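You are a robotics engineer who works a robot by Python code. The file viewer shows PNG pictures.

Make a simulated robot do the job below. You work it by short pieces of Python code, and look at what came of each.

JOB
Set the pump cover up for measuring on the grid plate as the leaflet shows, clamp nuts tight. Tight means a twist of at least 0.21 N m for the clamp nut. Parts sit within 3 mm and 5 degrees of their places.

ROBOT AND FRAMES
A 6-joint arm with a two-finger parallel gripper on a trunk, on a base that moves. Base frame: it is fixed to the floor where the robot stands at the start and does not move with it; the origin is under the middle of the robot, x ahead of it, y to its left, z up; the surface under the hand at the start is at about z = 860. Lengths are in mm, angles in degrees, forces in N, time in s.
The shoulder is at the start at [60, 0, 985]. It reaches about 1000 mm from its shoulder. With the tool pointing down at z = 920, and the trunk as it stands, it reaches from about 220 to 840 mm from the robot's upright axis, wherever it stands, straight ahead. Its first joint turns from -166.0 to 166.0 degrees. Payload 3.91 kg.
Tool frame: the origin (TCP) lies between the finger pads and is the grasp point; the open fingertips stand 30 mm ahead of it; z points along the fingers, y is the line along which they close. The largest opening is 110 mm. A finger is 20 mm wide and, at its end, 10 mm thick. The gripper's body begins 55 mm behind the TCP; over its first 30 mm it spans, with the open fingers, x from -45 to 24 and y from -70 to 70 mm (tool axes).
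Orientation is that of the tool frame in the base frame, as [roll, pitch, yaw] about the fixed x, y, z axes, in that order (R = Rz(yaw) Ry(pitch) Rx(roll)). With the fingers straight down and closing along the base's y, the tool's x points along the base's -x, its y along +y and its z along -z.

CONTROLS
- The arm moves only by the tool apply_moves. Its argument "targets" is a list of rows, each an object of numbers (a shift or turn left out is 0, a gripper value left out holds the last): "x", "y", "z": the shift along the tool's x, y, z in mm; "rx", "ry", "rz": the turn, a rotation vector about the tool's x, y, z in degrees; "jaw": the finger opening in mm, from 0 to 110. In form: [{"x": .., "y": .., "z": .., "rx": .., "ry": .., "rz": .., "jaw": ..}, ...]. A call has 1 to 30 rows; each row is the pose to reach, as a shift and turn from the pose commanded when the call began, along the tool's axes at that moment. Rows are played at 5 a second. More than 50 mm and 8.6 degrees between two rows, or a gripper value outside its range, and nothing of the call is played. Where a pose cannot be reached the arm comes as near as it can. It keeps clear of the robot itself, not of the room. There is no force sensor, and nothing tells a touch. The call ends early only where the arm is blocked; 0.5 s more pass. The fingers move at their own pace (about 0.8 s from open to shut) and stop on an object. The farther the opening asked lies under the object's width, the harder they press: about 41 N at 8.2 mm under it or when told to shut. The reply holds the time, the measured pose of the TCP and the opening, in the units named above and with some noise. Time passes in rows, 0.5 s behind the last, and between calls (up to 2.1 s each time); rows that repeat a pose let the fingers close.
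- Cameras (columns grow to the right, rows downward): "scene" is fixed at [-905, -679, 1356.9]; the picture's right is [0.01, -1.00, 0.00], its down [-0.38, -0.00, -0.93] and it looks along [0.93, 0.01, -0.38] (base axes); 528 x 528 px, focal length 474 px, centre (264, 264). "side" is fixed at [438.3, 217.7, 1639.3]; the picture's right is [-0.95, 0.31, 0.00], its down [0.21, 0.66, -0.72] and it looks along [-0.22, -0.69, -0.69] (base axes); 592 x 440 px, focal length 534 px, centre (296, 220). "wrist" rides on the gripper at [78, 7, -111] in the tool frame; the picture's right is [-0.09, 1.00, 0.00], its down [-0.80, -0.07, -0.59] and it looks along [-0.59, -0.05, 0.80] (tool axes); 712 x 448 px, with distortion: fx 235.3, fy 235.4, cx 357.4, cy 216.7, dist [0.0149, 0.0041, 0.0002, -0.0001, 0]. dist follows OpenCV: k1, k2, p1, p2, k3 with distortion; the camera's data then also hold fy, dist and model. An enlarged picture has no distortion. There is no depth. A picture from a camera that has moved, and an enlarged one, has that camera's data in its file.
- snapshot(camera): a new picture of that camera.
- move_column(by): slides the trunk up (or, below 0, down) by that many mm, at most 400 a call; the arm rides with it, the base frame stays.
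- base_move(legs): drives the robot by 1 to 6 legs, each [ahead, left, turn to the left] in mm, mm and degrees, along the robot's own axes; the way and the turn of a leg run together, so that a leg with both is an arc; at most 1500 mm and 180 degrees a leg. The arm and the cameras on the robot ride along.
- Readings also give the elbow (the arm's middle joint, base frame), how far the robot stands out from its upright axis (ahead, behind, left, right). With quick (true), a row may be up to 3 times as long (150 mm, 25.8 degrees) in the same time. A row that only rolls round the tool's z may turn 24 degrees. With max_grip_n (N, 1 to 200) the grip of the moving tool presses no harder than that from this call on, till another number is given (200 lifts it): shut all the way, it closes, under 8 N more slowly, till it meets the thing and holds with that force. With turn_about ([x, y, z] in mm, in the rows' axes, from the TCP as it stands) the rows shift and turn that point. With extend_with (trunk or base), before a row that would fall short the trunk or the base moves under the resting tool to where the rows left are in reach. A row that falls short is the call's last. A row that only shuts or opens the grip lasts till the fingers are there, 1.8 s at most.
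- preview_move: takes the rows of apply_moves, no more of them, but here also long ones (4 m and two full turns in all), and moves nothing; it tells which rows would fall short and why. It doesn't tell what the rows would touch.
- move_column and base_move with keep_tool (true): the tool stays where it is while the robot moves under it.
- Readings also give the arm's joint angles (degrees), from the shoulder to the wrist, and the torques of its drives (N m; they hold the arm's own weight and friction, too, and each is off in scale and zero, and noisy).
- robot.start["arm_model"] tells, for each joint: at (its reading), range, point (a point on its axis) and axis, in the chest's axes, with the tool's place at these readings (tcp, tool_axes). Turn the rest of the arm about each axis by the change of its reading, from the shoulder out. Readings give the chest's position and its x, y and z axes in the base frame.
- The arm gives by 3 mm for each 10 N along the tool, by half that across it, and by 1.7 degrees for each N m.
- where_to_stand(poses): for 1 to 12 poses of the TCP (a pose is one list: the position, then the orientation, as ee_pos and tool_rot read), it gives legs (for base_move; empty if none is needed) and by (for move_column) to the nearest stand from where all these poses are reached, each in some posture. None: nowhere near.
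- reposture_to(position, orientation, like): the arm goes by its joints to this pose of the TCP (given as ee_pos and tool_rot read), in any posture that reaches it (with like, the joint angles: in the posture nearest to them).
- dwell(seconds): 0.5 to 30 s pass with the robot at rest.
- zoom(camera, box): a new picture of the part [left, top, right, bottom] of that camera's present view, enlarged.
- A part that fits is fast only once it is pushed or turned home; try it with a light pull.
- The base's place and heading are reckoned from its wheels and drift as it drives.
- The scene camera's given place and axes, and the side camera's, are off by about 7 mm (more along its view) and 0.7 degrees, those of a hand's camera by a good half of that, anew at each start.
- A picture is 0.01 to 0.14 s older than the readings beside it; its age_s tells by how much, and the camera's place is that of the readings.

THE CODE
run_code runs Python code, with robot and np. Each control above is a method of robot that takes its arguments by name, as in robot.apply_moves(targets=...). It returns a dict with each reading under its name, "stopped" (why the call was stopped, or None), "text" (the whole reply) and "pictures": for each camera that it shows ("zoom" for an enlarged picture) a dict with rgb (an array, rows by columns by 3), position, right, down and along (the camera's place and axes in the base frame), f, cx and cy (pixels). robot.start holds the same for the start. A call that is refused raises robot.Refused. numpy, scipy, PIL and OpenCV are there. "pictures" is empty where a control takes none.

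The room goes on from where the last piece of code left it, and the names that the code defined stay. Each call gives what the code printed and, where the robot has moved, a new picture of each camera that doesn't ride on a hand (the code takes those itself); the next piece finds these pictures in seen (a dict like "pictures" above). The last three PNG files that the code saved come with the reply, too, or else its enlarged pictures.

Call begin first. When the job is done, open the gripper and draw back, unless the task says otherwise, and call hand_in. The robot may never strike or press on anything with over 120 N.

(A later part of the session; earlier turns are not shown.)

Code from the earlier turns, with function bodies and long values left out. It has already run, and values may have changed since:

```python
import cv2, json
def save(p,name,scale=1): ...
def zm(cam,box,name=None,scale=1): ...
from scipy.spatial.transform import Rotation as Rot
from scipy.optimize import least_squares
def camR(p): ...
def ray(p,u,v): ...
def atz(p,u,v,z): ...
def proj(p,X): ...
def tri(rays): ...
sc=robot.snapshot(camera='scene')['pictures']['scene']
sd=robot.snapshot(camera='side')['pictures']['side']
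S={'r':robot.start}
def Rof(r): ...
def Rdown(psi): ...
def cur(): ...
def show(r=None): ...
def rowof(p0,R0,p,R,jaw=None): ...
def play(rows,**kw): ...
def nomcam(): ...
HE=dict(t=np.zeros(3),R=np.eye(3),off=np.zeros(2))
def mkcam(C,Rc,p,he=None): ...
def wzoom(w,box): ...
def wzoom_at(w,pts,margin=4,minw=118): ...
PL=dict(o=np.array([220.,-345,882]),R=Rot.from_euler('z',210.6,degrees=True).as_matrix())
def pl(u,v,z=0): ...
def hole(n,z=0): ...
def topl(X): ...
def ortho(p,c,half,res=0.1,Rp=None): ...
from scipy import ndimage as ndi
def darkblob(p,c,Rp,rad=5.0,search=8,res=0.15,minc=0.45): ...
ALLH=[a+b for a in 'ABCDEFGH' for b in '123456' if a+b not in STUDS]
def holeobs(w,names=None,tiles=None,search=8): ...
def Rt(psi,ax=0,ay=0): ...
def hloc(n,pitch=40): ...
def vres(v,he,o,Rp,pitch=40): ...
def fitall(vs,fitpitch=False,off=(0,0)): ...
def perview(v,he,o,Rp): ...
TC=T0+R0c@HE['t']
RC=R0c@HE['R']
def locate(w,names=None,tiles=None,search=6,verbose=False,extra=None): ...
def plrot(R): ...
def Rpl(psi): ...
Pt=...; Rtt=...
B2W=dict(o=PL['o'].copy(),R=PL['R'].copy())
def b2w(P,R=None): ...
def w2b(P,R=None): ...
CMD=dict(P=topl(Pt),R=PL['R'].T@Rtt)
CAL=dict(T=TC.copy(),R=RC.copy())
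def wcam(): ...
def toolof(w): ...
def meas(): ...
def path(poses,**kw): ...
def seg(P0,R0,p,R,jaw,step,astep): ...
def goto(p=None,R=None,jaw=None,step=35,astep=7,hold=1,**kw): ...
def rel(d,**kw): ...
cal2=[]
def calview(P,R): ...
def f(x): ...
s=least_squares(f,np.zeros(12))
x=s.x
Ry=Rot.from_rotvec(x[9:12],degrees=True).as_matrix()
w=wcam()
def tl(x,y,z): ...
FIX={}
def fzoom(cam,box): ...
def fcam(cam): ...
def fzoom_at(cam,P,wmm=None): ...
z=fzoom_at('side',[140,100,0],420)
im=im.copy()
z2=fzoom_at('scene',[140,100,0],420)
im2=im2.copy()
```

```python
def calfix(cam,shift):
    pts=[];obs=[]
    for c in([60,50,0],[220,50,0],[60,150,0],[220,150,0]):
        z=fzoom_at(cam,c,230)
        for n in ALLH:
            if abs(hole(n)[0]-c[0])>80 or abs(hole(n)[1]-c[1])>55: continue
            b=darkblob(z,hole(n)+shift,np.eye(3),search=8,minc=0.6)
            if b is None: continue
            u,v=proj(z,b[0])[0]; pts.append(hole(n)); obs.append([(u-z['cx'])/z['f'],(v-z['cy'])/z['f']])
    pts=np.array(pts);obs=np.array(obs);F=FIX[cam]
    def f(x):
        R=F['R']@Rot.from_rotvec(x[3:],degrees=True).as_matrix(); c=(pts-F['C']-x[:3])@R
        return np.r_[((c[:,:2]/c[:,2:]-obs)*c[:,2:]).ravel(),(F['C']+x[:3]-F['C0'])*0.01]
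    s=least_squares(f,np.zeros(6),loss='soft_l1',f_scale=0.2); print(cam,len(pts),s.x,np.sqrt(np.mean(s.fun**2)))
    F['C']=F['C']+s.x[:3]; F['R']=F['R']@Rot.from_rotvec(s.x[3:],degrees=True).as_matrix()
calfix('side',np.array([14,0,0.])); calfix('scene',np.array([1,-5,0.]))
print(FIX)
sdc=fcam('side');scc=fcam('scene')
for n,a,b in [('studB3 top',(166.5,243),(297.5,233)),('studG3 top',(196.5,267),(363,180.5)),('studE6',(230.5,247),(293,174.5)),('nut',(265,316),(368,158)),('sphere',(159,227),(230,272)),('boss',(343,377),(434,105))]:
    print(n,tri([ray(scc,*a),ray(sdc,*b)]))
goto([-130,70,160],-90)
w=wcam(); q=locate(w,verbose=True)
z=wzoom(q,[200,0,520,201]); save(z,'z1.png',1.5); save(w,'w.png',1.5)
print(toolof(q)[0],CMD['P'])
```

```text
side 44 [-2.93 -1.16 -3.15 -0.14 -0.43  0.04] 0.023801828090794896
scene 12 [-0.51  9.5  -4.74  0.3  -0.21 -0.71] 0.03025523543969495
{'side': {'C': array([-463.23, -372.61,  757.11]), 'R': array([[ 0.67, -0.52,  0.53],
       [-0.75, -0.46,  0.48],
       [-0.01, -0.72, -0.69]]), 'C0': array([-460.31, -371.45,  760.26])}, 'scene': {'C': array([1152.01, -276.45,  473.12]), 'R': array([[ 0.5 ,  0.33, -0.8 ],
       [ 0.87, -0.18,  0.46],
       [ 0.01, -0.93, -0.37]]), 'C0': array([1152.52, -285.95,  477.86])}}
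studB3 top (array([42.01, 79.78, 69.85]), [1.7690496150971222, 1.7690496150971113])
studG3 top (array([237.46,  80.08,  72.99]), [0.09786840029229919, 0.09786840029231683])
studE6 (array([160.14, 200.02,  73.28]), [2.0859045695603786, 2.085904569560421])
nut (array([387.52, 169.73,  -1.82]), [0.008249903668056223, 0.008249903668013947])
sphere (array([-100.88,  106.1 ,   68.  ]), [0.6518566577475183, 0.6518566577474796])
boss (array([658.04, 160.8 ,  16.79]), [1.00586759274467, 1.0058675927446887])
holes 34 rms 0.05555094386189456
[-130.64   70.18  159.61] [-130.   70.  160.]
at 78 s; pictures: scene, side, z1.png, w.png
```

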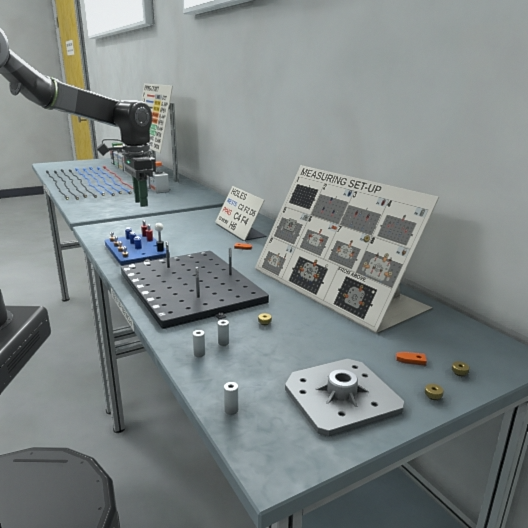

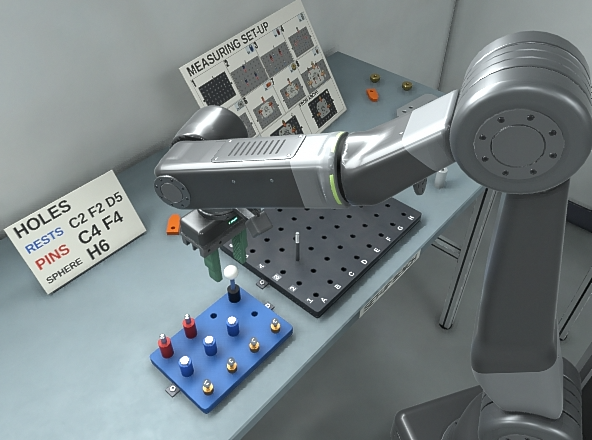

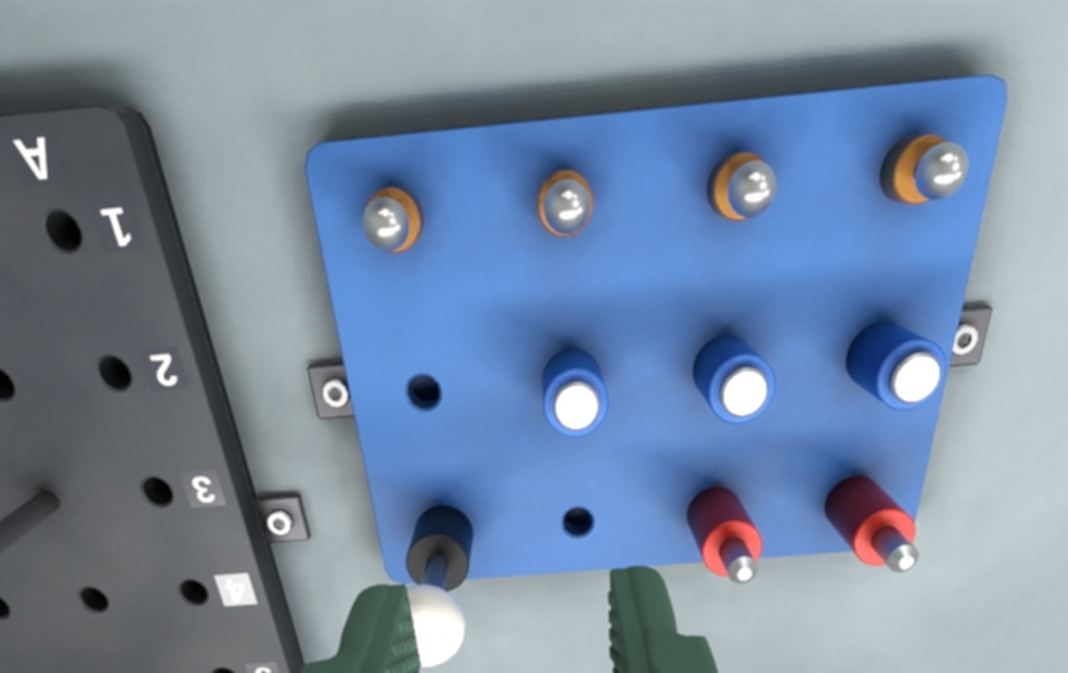

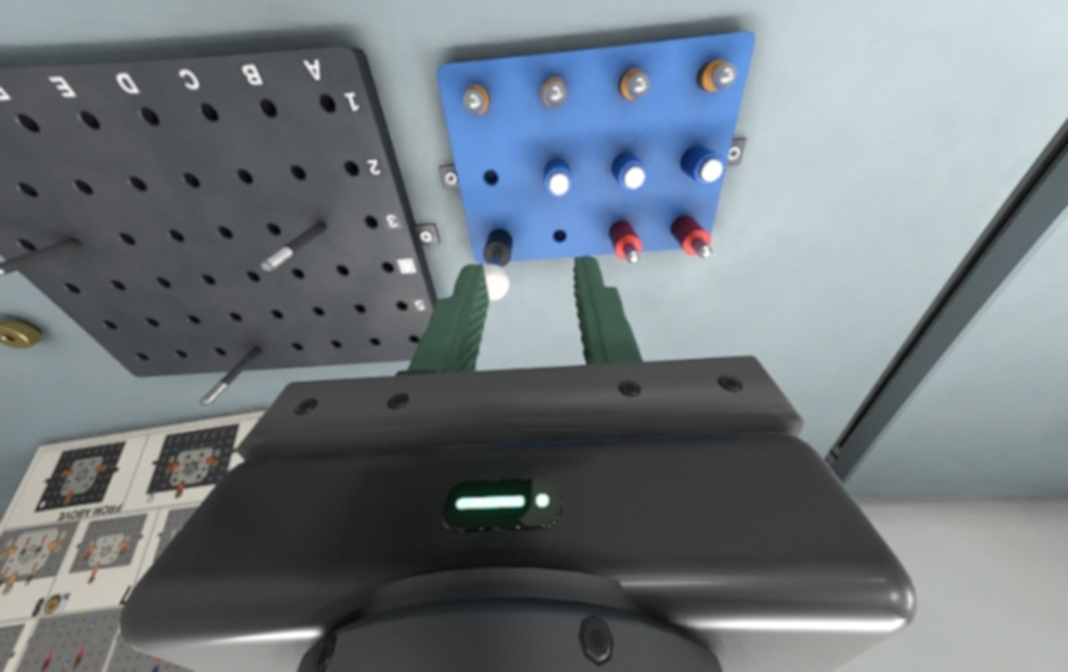

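```python
def sample(p,P):
    sh=P.shape[:-1]; uv=proj(p,P.reshape(-1,3)).astype(np.float32)
    img=p['rgb'].astype(np.float32)
    out=np.stack([ndi.map_coordinates(img[...,k],[uv[:,1],uv[:,0]],order=1,mode='constant',cval=np.nan) for k in range(3)],-1)
    return out.reshape(*sh,3)
def fitcircle(p,c,r,band=1.5,angs=None,fixr=False,pol=0,iters=3,sig=0.15,minfrac=0.2,chan=None):
    """edge fit of a horizontal circle. pol=+1: brighter outside, -1: darker outside"""
    c=np.array(c,float); a=np.radians(np.arange(0,360,4.) if angs is None else np.array(angs,float))
    D=np.stack([np.cos(a),np.sin(a),0*a],1)
    for it in range(iters):
        b=band if it==0 else max(0.6,band/2**it); ds=0.04; s=np.arange(-b-0.5,b+0.5,ds)
        I=sample(p,c+D[:,None,:]*(r+s)[None,:,None])
        G=ndi.gaussian_filter1d(I,sig/ds,axis=1,order=1,mode='nearest')
        if chan is not None: g=(G@np.array(chan,float))*(pol or 1)
        else: g=np.linalg.norm(G,axis=2) if pol==0 else G.sum(2)*pol
        g=np.nan_to_num(g); g[:,np.abs(s)>b]=0; k=g.argmax(1); st=g.max(1); ok=st>minfrac*np.percentile(st,80)
        if ok.sum()<6: return None
        pts=(c+D*(r+s[k])[:,None])[ok,:2]
        def f(x): return np.hypot(*(pts-x[:2]).T)-(r if fixr else x[2])
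        so=least_squares(f,np.r_[c[:2],r],loss='cauchy',f_scale=0.12); c[:2]=so.x[:2]
        if not fixr: r=so.x[2]
    return c,float(r),float(np.mean(np.abs(so.fun)<0.2)*ok.mean())
def rayto(p,X): 
    o=np.array(p['position'],float); d=np.array(X)-o; return o,d/np.linalg.norm(d)
def drawcirc(im,p,c,r,col=(255,0,0),sc_=1,R=None):
    a=np.linspace(0,2*np.pi,49); D=np.stack([np.cos(a),np.sin(a),0*a],1)
    if R is not None: D=D@R.T
    uv=(proj(p,np.array(c)+r*D)+0.5)*sc_-0.5
    for u,v in uv: cv2.circle(im,(int(round(u*16)),int(round(v*16))),12,col,-1,cv2.LINE_AA,4)
def big(p,s=1.5): return cv2.resize(p['rgb'],None,fx=s,fy=s,interpolation=cv2.INTER_CUBIC)
qr=q; zr=z
wp=dict(h1=(424,391),h2=(577,521),r1=(577,405),r2=(744,391),r3=(916,376),p1=(743,571),p2=(905,561),b1=(387,221),b2=(567,204),b3=(752,186),b4=(941,170))
sp=dict(h1=(749,313),h2=(531,324),r1=(629,348),r2=(506,451),r3=(376,563),p1=(390,324),p2=(258,428),b1=(858,355),b2=(745,457),b3=(624,567),b4=(495,682))
zs=fzoom('side',[140,255,310,420])
RK={}
for n in wp:
    X,e=tri([ray(zr,*(np.array(wp[n])/1.5)),ray(zs,*(np.array(sp[n])/2))]); RK[n]=X; print(n,X,np.round(e,2))
save(zs,'z2.png',2)
```

```text
h1 [-100.52   54.2    -2.45] [0.09 0.09]
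h2 [-150.07  104.51   -3.43] [0.07 0.07]
r1 [-150.25   54.07   30.72] [0.25 0.25]
r2 [-199.98   54.3    30.52] [0. 0.]
r3 [-250.11   54.17   30.06] [0.04 0.04]
p1 [-199.8   104.03   48.41] [0.01 0.01]
p2 [-249.7   104.17   48.85] [0.2 0.2]
b1 [-100.7     4.05   21.5 ] [0.03 0.03]
b2 [-150.21    4.09   21.47] [0.03 0.03]
b3 [-200.09    4.08   21.09] [0.02 0.02]
b4 [-249.78    4.43   21.3 ] [0.09 0.09]
at 78 s; pictures: z2.png
```

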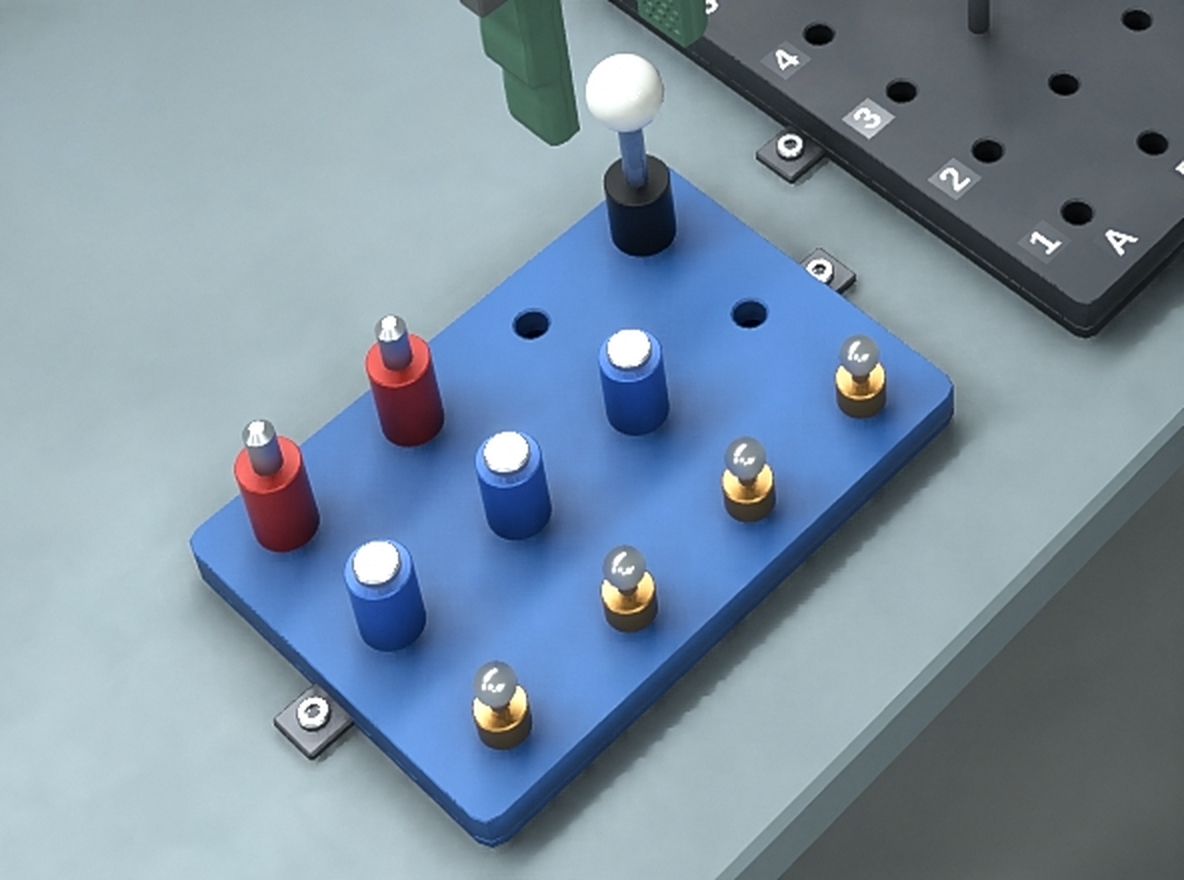

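```python
def elev(p,c,hw,z0,z1,res=0.1,grid=True):
    """picture warped on the upright plane through axis c that faces the camera"""
    d=np.array(c[:2],float)-p['position'][:2]; d/=np.linalg.norm(d); ex=np.array([d[1],-d[0],0]); Rp=np.array([ex,[0,0,1],[0,0,0]]).T
    im,X,Y=ortho(p,[c[0],c[1],(z0+z1)/2],(hw,(z1-z0)/2),res,Rp); im=im.copy()
    if grid:
        for zz in range(int(np.ceil(z0/5))*5,int(z1)+1,5):
            y=int(round((z1-zz)/res)); cv2.line(im,(0,y),(12,y),(255,255,0),1); cv2.putText(im,str(zz),(14,y+4),0,0.4,(255,255,0),1)
            for xx in range(-int(hw//5)*5,int(hw)+1,5): cv2.circle(im,(int(round((xx+hw)/res)),y),1,(255,255,0) if xx else (255,0,0),-1)
    return im
ims=[]
for c in([-150.2,54.1],[-200,104.1],[-100.4,4.1],[-100.4,104.1],[40,80]):
    z=fzoom_at('side',[*c,35]); ims.append(elev(z,c,16,-20,90,0.11))
save(np.hstack(ims),'z1.png')
ims=[]
for c in([-150.2,54.1],[-200,104.1],[-100.4,4.1],[-100.4,104.1],[240,80]):
    z=fzoom_at('scene',[*c,35]); ims.append(elev(z,c,16,-20,90,0.11))
save(np.hstack(ims),'z2.png')
for n,c,r in [('rest pad',RK['r1'],6.5),('rest body',RK['r1']-[0,0,3],10),('ballcollar',[-150.2,4.1,8],8),('hole',RK['h1'],5)]:
    z=wzoom_at(qr,[c]); print(n,fitcircle(z,c,r))
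```

```text
rest pad (array([-150.12,   54.97,   30.72]), 6.234300758743674, 1.0)
rest body (array([-150.08,   54.69,   27.72]), 9.458699301967942, 1.0)
ballcollar (array([-150.18,    4.48,    8.  ]), 7.67599565246581, 0.7777777777777778)
hole (array([-100.29,   54.6 ,   -2.45]), 5.4427638724527085, 1.0)
at 78 s; pictures: z1.png, z2.png
```

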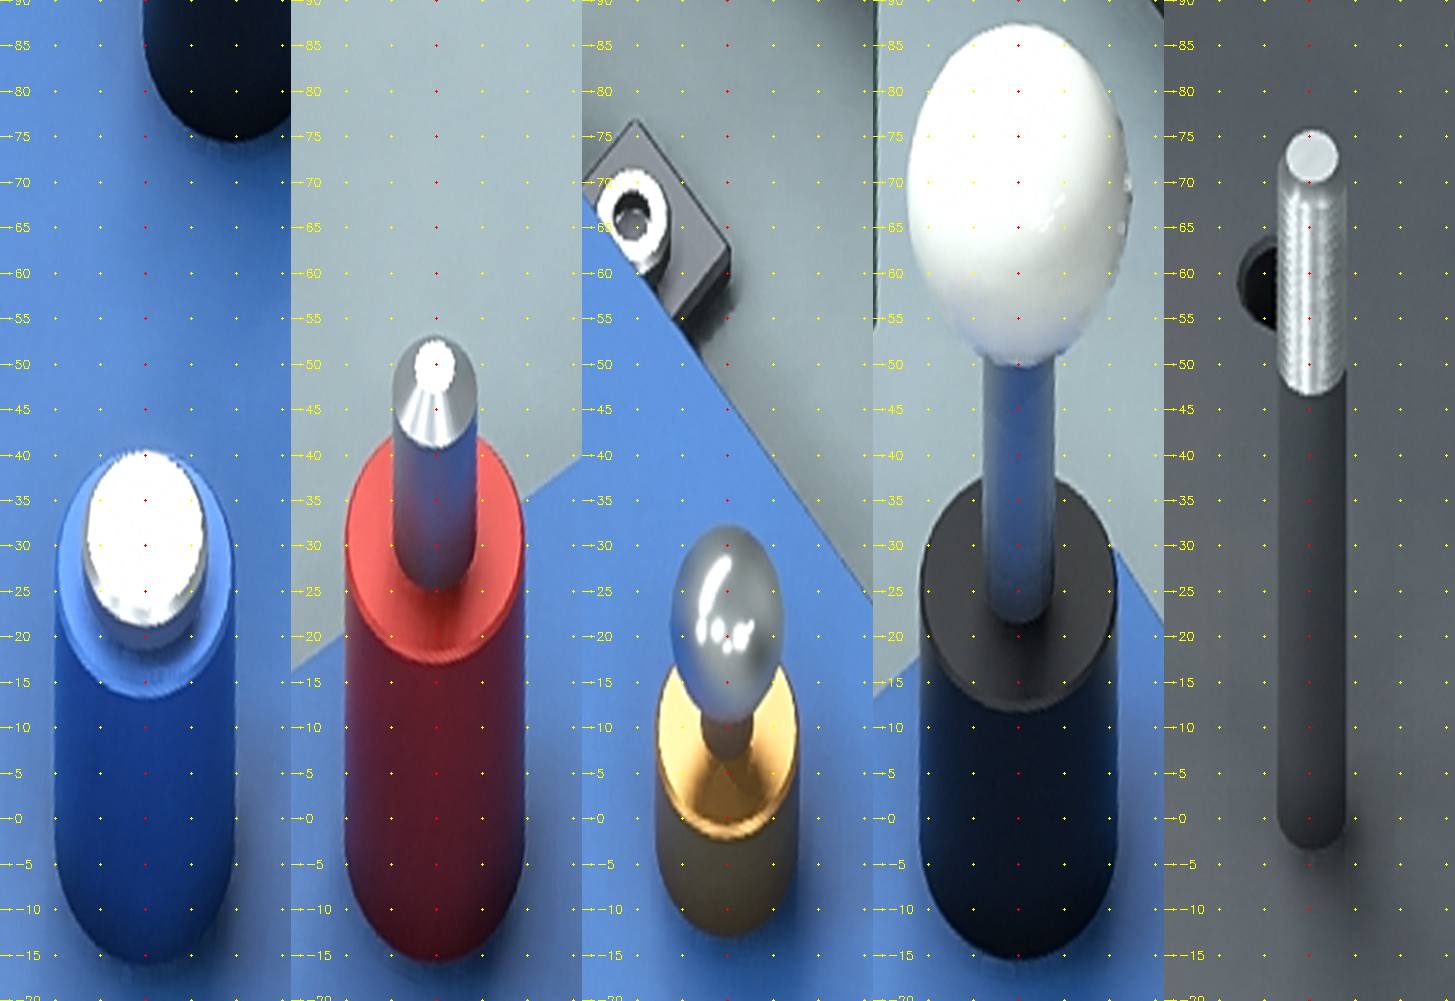

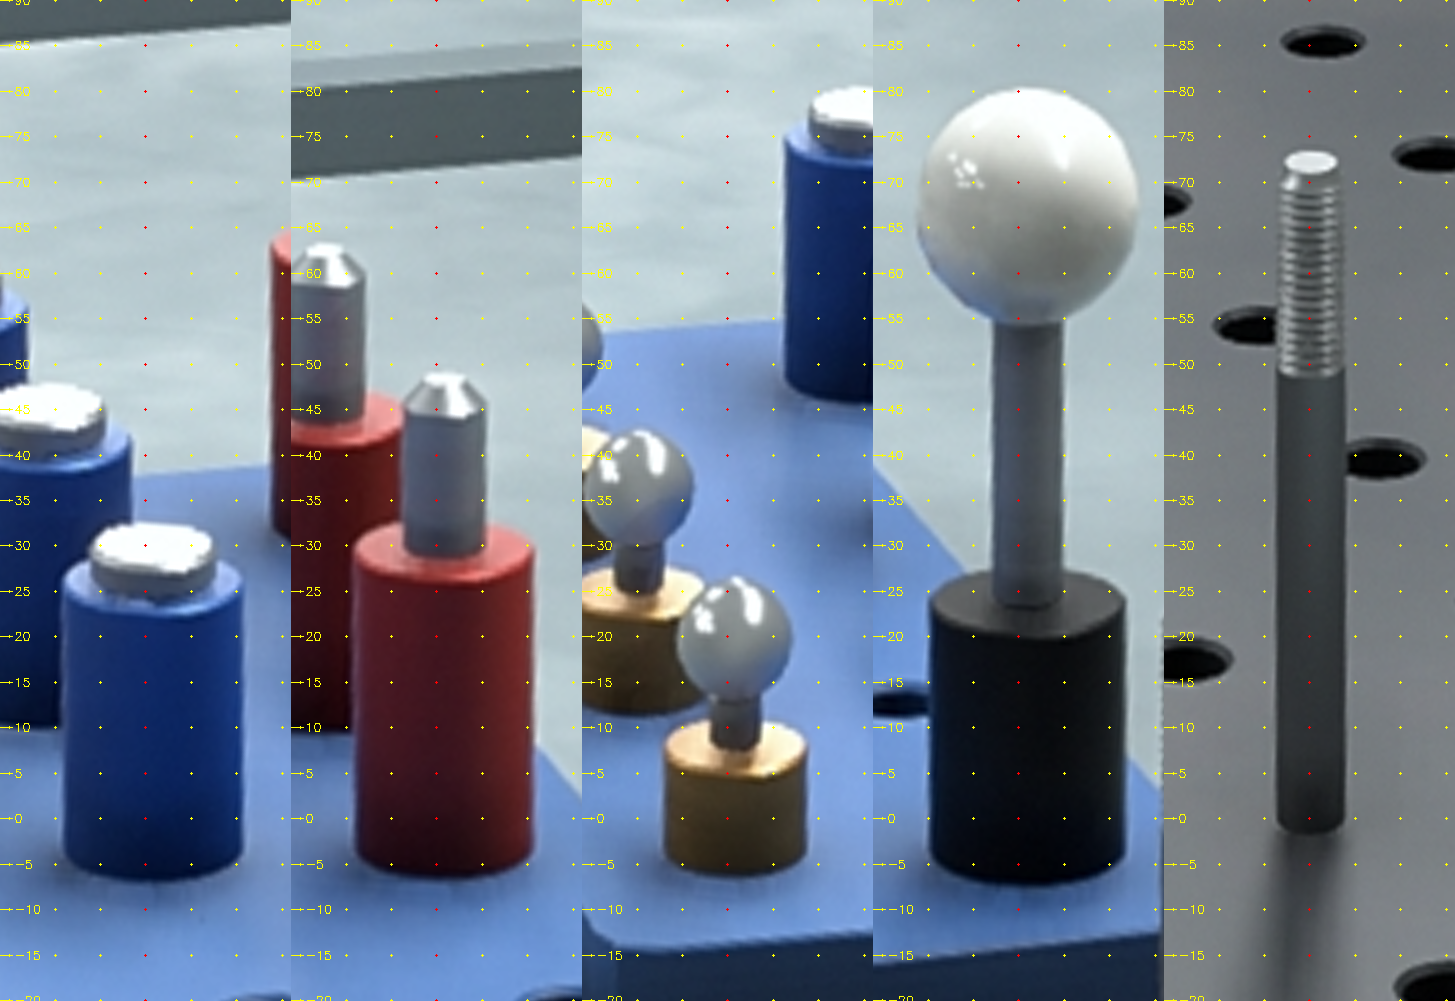

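```python
for c,r in[(RK['r1'],6.3),(RK['r3'],6.3)]:
  for mw in(118,160,240,320,380,500):
    z=wzoom_at(qr,[c],minw=mw); print(mw,z['raw'],z['rgb'].shape,fitcircle(z,c,r,pol=-1))
  print('raw',fitcircle(qr,c,r,pol=-1,sig=0.4))
  print('zr',fitcircle(zr,c,r,pol=-1,sig=0.4))
```

```text
118 {'f': 1422.6, 'cx': 263.8, 'cy': 794.1} (449, 712, 3) (array([-150.12,   54.97,   30.72]), 6.229473098203234, 1.0)
160 {'f': 1049.6, 'cx': 288.1, 'cy': 644.1} (449, 712, 3) (array([-150.11,   54.96,   30.72]), 6.2378396508228136, 1.0)
240 {'f': 701.3, 'cx': 310.8, 'cy': 504.2} (449, 712, 3) (array([-150.1 ,   54.87,   30.72]), 6.300903498053598, 0.9777777777777777)
320 {'f': 527.7, 'cx': 322.4, 'cy': 434.2} (449, 712, 3) (array([-150.06,   54.76,   30.72]), 6.376935785328045, 0.9555555555555556)
380 {'f': 446.0, 'cx': 327.9, 'cy': 400.9} (449, 712, 3) (array([-150.02,   54.73,   30.72]), 6.339496524168537, 0.9333333333333333)
500 {'f': 339.6, 'cx': 335.3, 'cy': 308.1} (449, 712, 3) (array([-149.91,   54.53,   30.72]), 6.377074587105954, 0.7555555555555555)
raw (array([-149.89,   54.54,   30.72]), 6.543481570288725, 0.7222222222222222)
zr (array([-150.07,   54.76,   30.72]), 6.355272700212947, 0.9444444444444444)
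118 {'f': 1428.7, 'cx': -347.7, 'cy': 848.2} (449, 712, 3) (array([-250.59,   55.11,   30.06]), 6.256848668344514, 1.0)
160 {'f': 1054.0, 'cx': -162.1, 'cy': 684.1} (449, 712, 3) (array([-250.56,   55.08,   30.06]), 6.3087854359372395, 1.0)
240 {'f': 705.3, 'cx': 11.7, 'cy': 531.7} (449, 712, 3) (array([-250.52,   55.02,   30.06]), 6.309481269111588, 0.9777777777777777)
320 {'f': 532.2, 'cx': 99.3, 'cy': 455.4} (449, 712, 3) (array([-250.48,   55.  ,   30.06]), 6.313350061849825, 0.9666666666666667)
380 {'f': 448.8, 'cx': 142.3, 'cy': 406.3} (449, 712, 3) (array([-250.39,   54.95,   30.06]), 6.3618224442721125, 0.8888888888888888)
500 {'f': 340.9, 'cx': 215.7, 'cy': 308.0} (449, 712, 3) (array([-250.25,   54.82,   30.06]), 6.408924279774883, 0.7222222222222222)
raw (array([-250.09,   54.54,   30.06]), 6.600432542851704, 0.6777777777777778)
zr (array([-250.42,   54.96,   30.06]), 6.4090099078914475, 0.9)
at 78 s; pictures: 261_zoom.png, 262_zoom.png, 263_zoom.png
```

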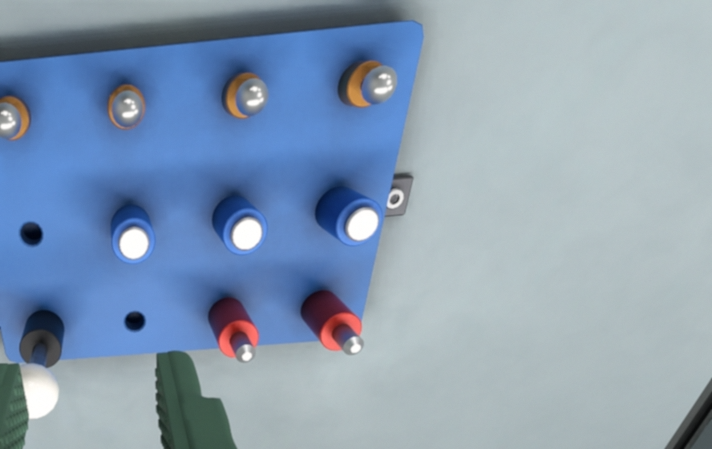

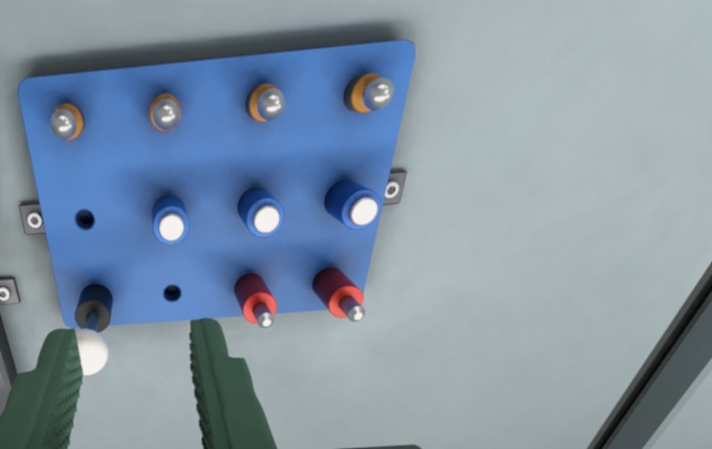

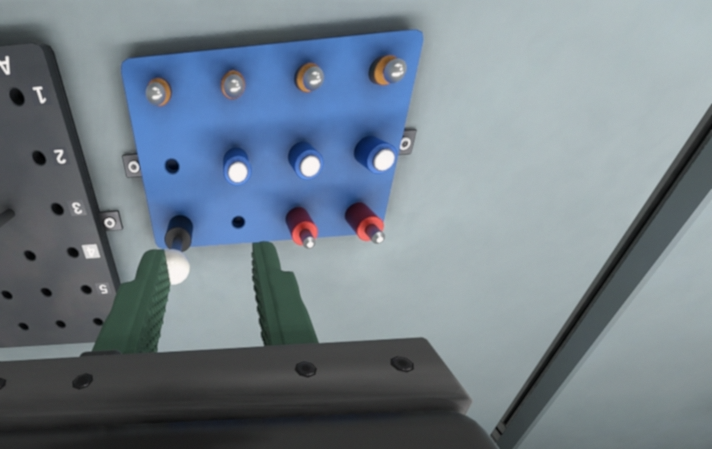

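```python
HE['off']=np.array([-.5,-.5]); CAL['R']=CAL['R']@Rot.from_rotvec([0.00112,-0.00112,0]).as_matrix()
def mkcam(C,Rc,p,he=None):
    q=dict(p); q['position']=C; q['right'],q['down'],q['along']=Rc[:,0],Rc[:,1],Rc[:,2]
    raw=p.get('raw') or {k:p[k] for k in ('f','cx','cy')}
    q['cx']=raw['cx']-.5; q['cy']=raw['cy']-.5; q['C0']=C;q['R0']=Rc; q['raw']=raw
    return q
def sync(apply=True,quiet=False,**kw):
    w=wcam(); q=locate(w,**kw)
    if q is None: return w
    P,R=toolof(q)
    if not quiet: print('sync n',q['nh'],'rms %.3f'%q['rms'],'true-cmd',P-CMD['P'],Rot.from_matrix(R@CMD['R'].T).as_rotvec(degrees=True))
    if apply: CMD['P'],CMD['R']=P,R
    return q
def jaw(v,n=1,**kw): return path([(CMD['P'],CMD['R'],v)]*n,**kw)
def totool(q,X):
    P,R=toolof(q); return R.T@(np.array(X)-P)
goto([-150.1,54.4,120],-90,jaw=36)
q=sync()
goto([-150.1,54.4,72],-90,step=20)
q=sync()
z=wzoom_at(q,[[-150.1,54.4,31]],minw=150); c=fitcircle(z,[-150.1,54.4,31],6.3,pol=-1); print(c, totool(q,c[0]))
im=big(z); drawcirc(im,z,c[0],c[1],sc_=1.5); drawcirc(im,z,c[0]-[0,0,3.5],10,sc_=1.5); drawcirc(im,z,c[0]-[0,0,33],10,sc_=1.5); save(im,'z1.png'); show()
```

```text
sync n 22 rms 0.057 true-cmd [ 0.52  0.32 -1.15] [-0.03  0.12  0.19]
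sync n 12 rms 0.028 true-cmd [-0.28  1.2   1.36] [-0.13  0.1   0.18]
(array([-149.79,   54.69,   31.  ]), 6.214500823563359, 0.9666666666666667) [ 0.81 -0.66 42.36]
t 80.3 pos [389.8, -307.8, 953.8] rot [180.0, -0.1, 120.6] open 36.1 q [34.7, 28.5, 0.0, 92.3, 0.1, 59.2, 24.7] tq [0.66, -15.62, -0.57, -9.58, -1.0, -0.03, 0.0] stop None
at 80 s; pictures: scene, side, z1.png
```

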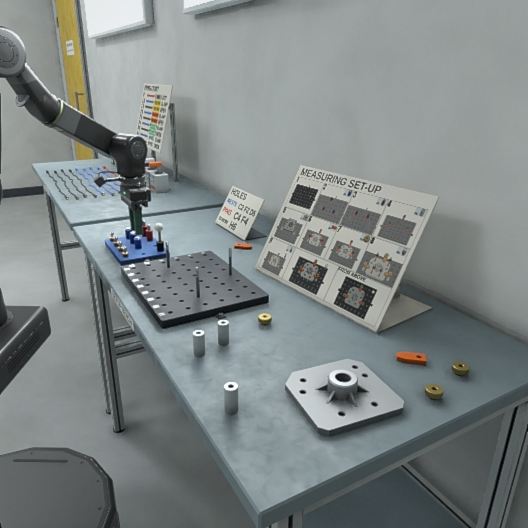

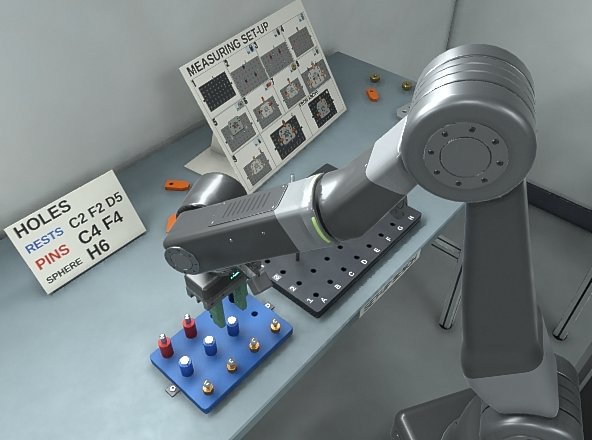

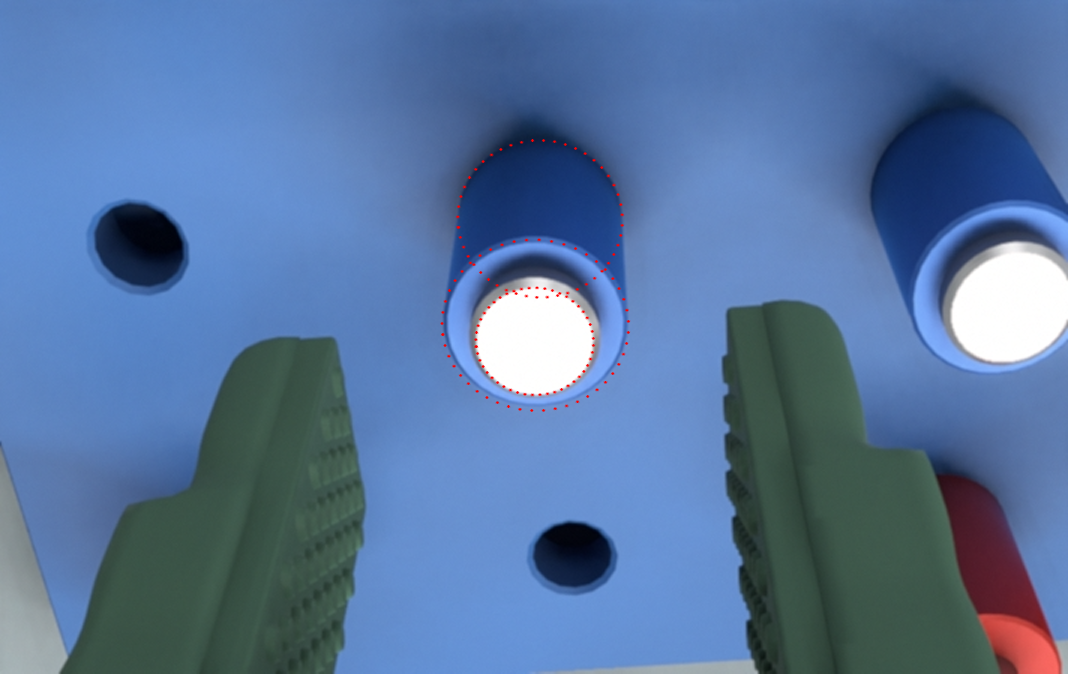

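```python
goto([-149.8,54.5,60],-90,step=15)
goto([-149.8,54.5,38],step=10)
jaw(0); jaw(0); show()
w=wcam(); z=wzoom_at(w,[[-150,54.4,20]],minw=150); c=fitcircle(z,[-150,54.4,31],6.3,pol=-1); print(c, totool(w,c[0])); 
a=big(z,1)
rel([0,0,6],step=3); show(); 
rel([0,0,24],step=6); show()
w=wcam(); z=wzoom_at(w,[[-150,54.4,50]],minw=150); c=fitcircle(z,[-150,54.4,61],6.3,pol=-1); print(c, totool(w,c[0])); 
save(np.hstack([a,big(z,1)]),'z1.png')
cc=CMD['P'][:2]
save(np.hstack([elev(fzoom_at(cam,[*cc,35]),cc,25,-10,90,0.11) for cam in('side','scene')]),'z2.png')
```

```text
t 83.3 pos [387.7, -304.2, 918.7] rot [-179.8, 0.2, 120.1] open 18.5 q [34.4, 31.4, 0.0, 95.1, -0.3, 53.3, 25.7] tq [1.33, -15.43, -0.27, -10.08, -0.98, -0.08, -0.05] stop None
(array([-149.98,   56.04,   31.  ]), 6.760128550371899, 0.6666666666666666) [-1.54  0.18  7.  ]
t 84.1 pos [387.5, -306.2, 924.5] rot [-179.8, 0.2, 120.1] open 18.5 q [34.5, 30.9, 0.0, 94.7, -0.3, 54.2, 25.6] tq [2.19, -16.27, -0.06, -10.19, -0.96, 0.04, -0.3] stop None
t 85.4 pos [387.3, -305.5, 948.2] rot [-179.8, 0.2, 120.1] open 18.5 q [34.4, 28.6, 0.0, 93.3, -0.3, 57.9, 25.7] tq [1.15, -14.69, -0.92, -9.8, -1.01, -0.05, -0.06] stop None
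(array([-149.86,   56.03,   61.  ]), 6.736043656160799, 0.5444444444444445) [-1.53  0.06  7.  ]
at 85 s; pictures: scene, side, z1.png, z2.png
```

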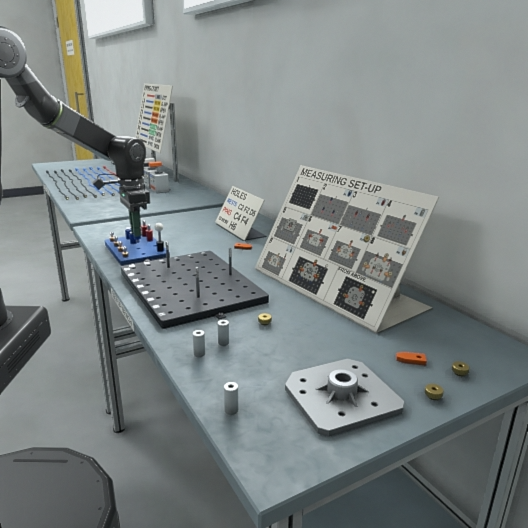

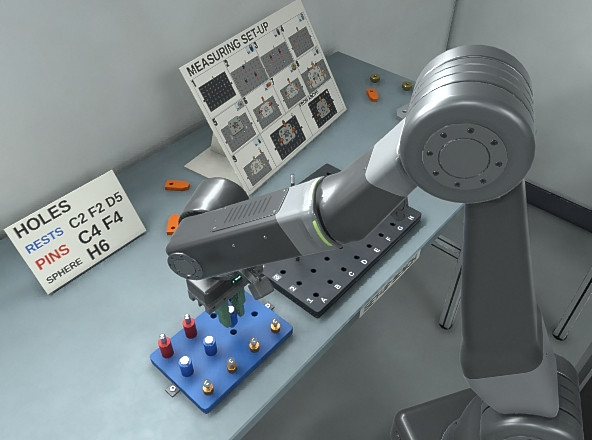

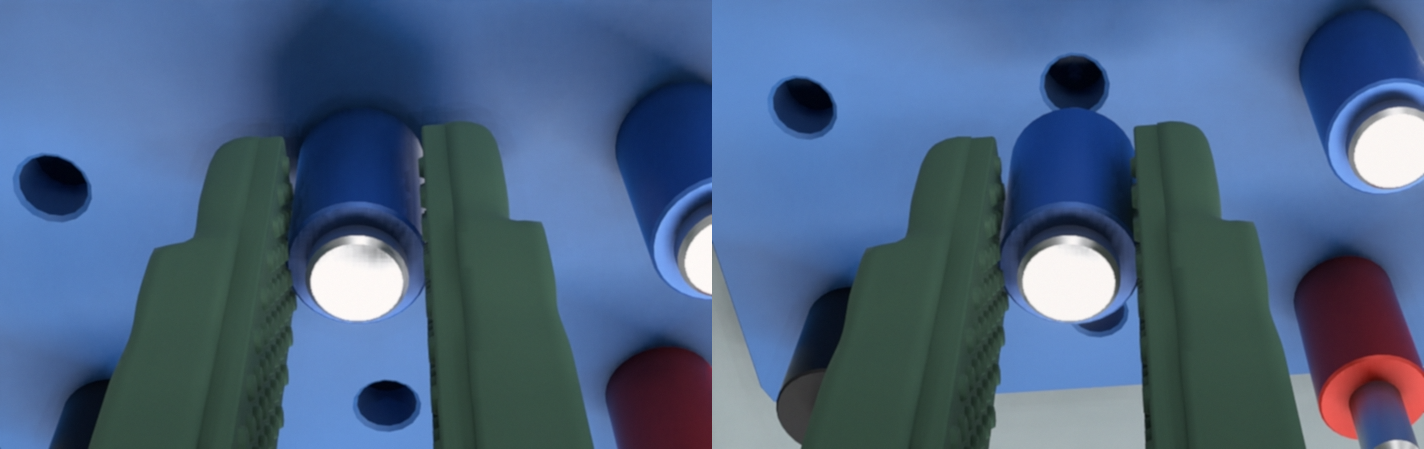

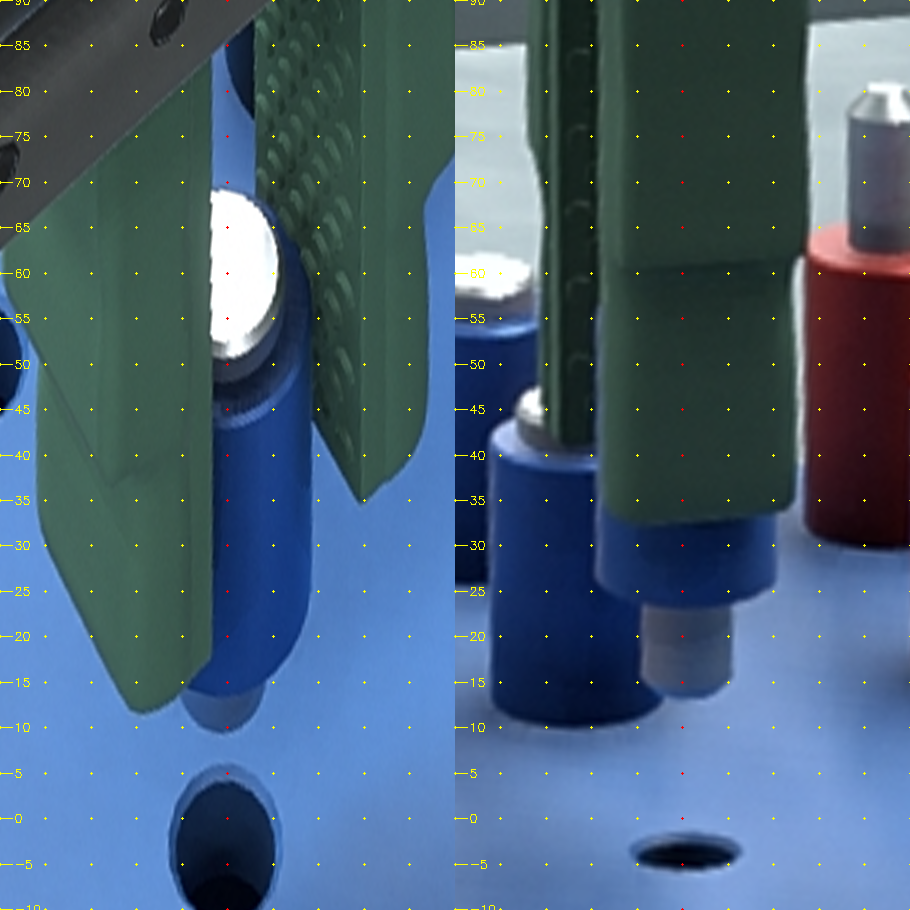

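```python
def hover_views(c,z0=-10,z1=50,hw=22,res=0.08,cams=('side','scene')):
    return [elev(fzoom_at(cam,[c[0],c[1],(z0+z1)/2]),c,hw,z0,z1,res) for cam in cams]
goto([-149.8,54.5,145],step=30)
goto([80,40,145],-90)
q=sync()
goto([80,40,80],-90,step=25); goto([80,40,58],step=10,hold=2)
q=sync(apply=False)
P,R=toolof(q); print(P)
z=wzoom_at(q,[[80,40,15]],minw=130)
c=fitcircle(z,[80,40,P[2]-40],10,angs=np.arange(200,340,3),fixr=True); print(c,totool(q,c[0]))
im=big(z); drawcirc(im,z,c[0],c[1],sc_=1.5); drawcirc(im,z,c[0]+[0,0,33],6.3,sc_=1.5);drawcirc(im,z,c[0]+[0,0,29],10,sc_=1.5); drawcirc(im,z,[80,40,0.5],6,(0,255,0),sc_=1.5); save(im,'z1.png')
save(np.hstack(hover_views([80,40])),'z2.png')
```

```text
sync n 29 rms 0.043 true-cmd [ 0.28 -3.39 -0.27] [ 0.21 -0.17 -0.32]
sync n 19 rms 0.076 true-cmd [-0.55  0.32  0.26] [ 0.02 -0.09  0.17]
[79.45 40.32 58.26]
(array([79.5 , 42.24, 18.26]), 10.0, 0.9787234042553191) [-1.91  0.   40.  ]
at 91 s; pictures: scene, side, z1.png, z2.png
```

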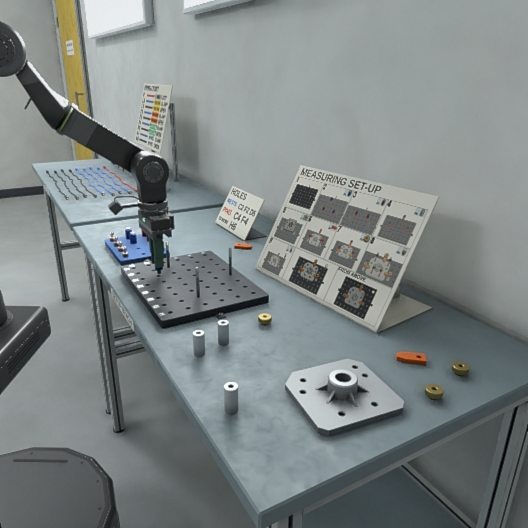

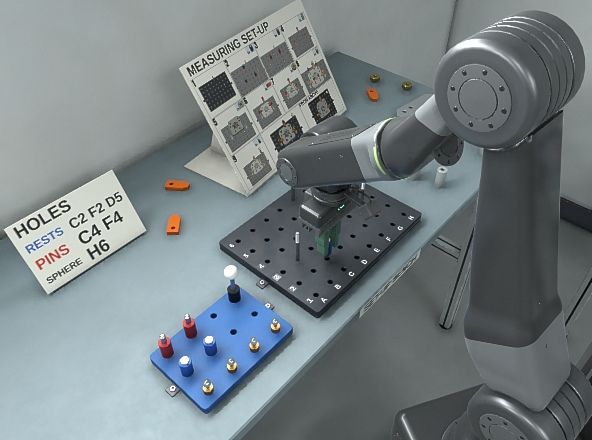

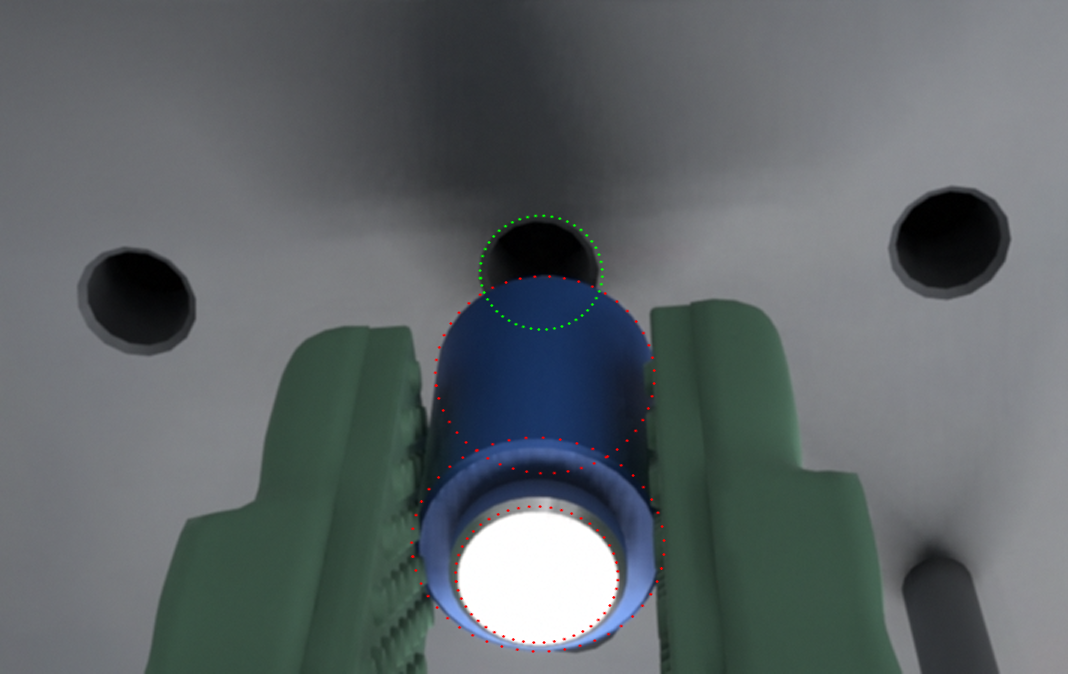

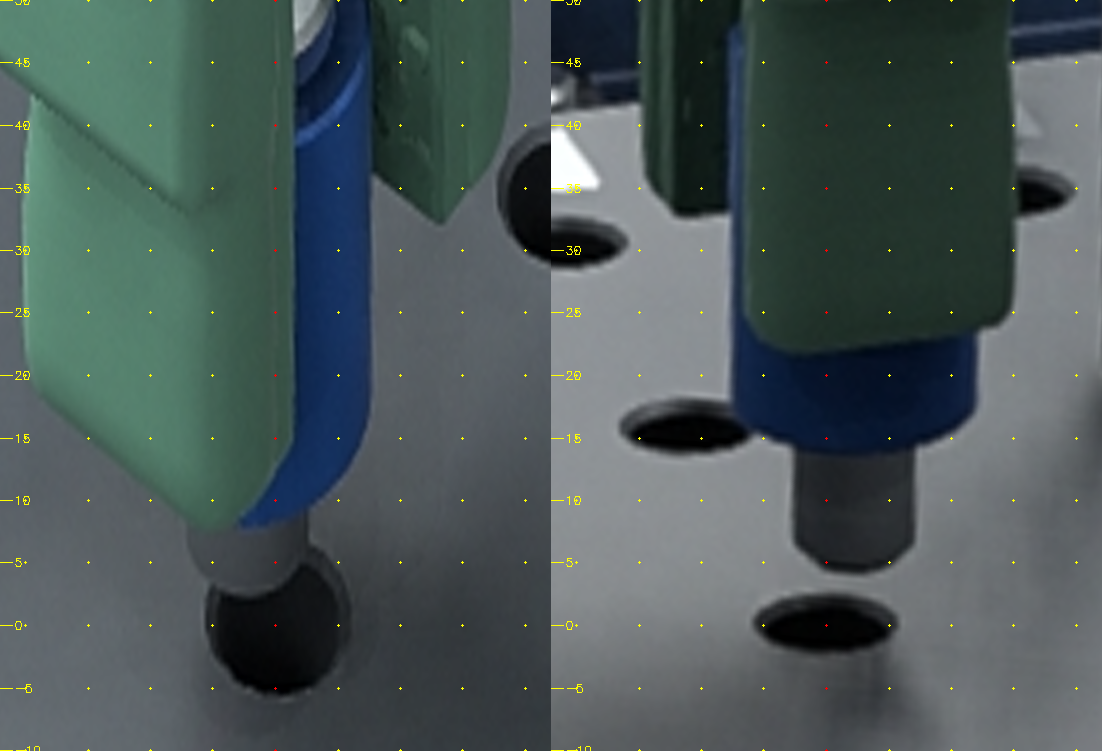

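```python
def truepose(**kw):
    q=sync(apply=False,quiet=True,**kw); P,R=toolof(q); return q,P,R
def align(tgt,h,Rd=None,tol=0.3,n=5,zt=None,**kw):
    """bring the held point h (tool axes) over tgt (xy)"""
    for i in range(n):
        q,P,R=truepose(**kw); X=P+R@np.array(h,float); e=np.r_[np.array(tgt[:2])-X[:2],0 if zt is None else zt-X[2]]
        dR=np.zeros(3) if Rd is None else Rot.from_matrix(Rd@R.T).as_rotvec(degrees=True)
        print('  align err',e,dR,'n',q.get('nh'),'z',round(X[2],2))
        CMD['P'],CMD['R']=P,R
        if np.linalg.norm(e[:2])<tol and abs(e[2])<1 and np.linalg.norm(dR)<0.4: return q
        Rn=R if Rd is None else Rd
        goto(X+e-Rn@np.array(h,float),Rn,hold=1)
    return q
def stepdown(dz,h,step=2,**kw):
    rel([0,0,-dz],step=step,hold=1)
    q,P,R=truepose(**kw); X=P+R@np.array(h,float)
    print('  down: held pt',X,'true-cmd',P-CMD['P'],'tq',S['r']['joint torques'][1],S['r']['joint torques'][3],'n',q.get('nh')); return q,P-CMD['P']
h=[-1.91,0,40]
q=align([80,40],h,Rdown(-90))
save(np.hstack(hover_views([80,40])),'z2.png')
stepdown(4,h); stepdown(4,h); stepdown(4,h)
save(np.hstack(hover_views([80,40])),'z3.png')
```

```text
align err [ 0.49 -2.24  0.  ] [-0.02  0.09 -0.17] n 19 z 18.26
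  align err [ 0.07 -0.16  0.  ] [0.02 0.08 0.2 ] n 19 z 18.47
  down: held pt [79.97 39.64 14.49] true-cmd [ 0.04 -0.49  0.02] tq -13.81 -10.65 n 19
  down: held pt [80.29 39.9  10.47] true-cmd [ 0.35 -0.23 -0.  ] tq -13.88 -10.35 n 19
  down: held pt [80.38 39.85  6.26] true-cmd [ 0.45 -0.28 -0.21] tq -14.39 -9.84 n 18
at 94 s; pictures: scene, side, z2.png, z3.png
```

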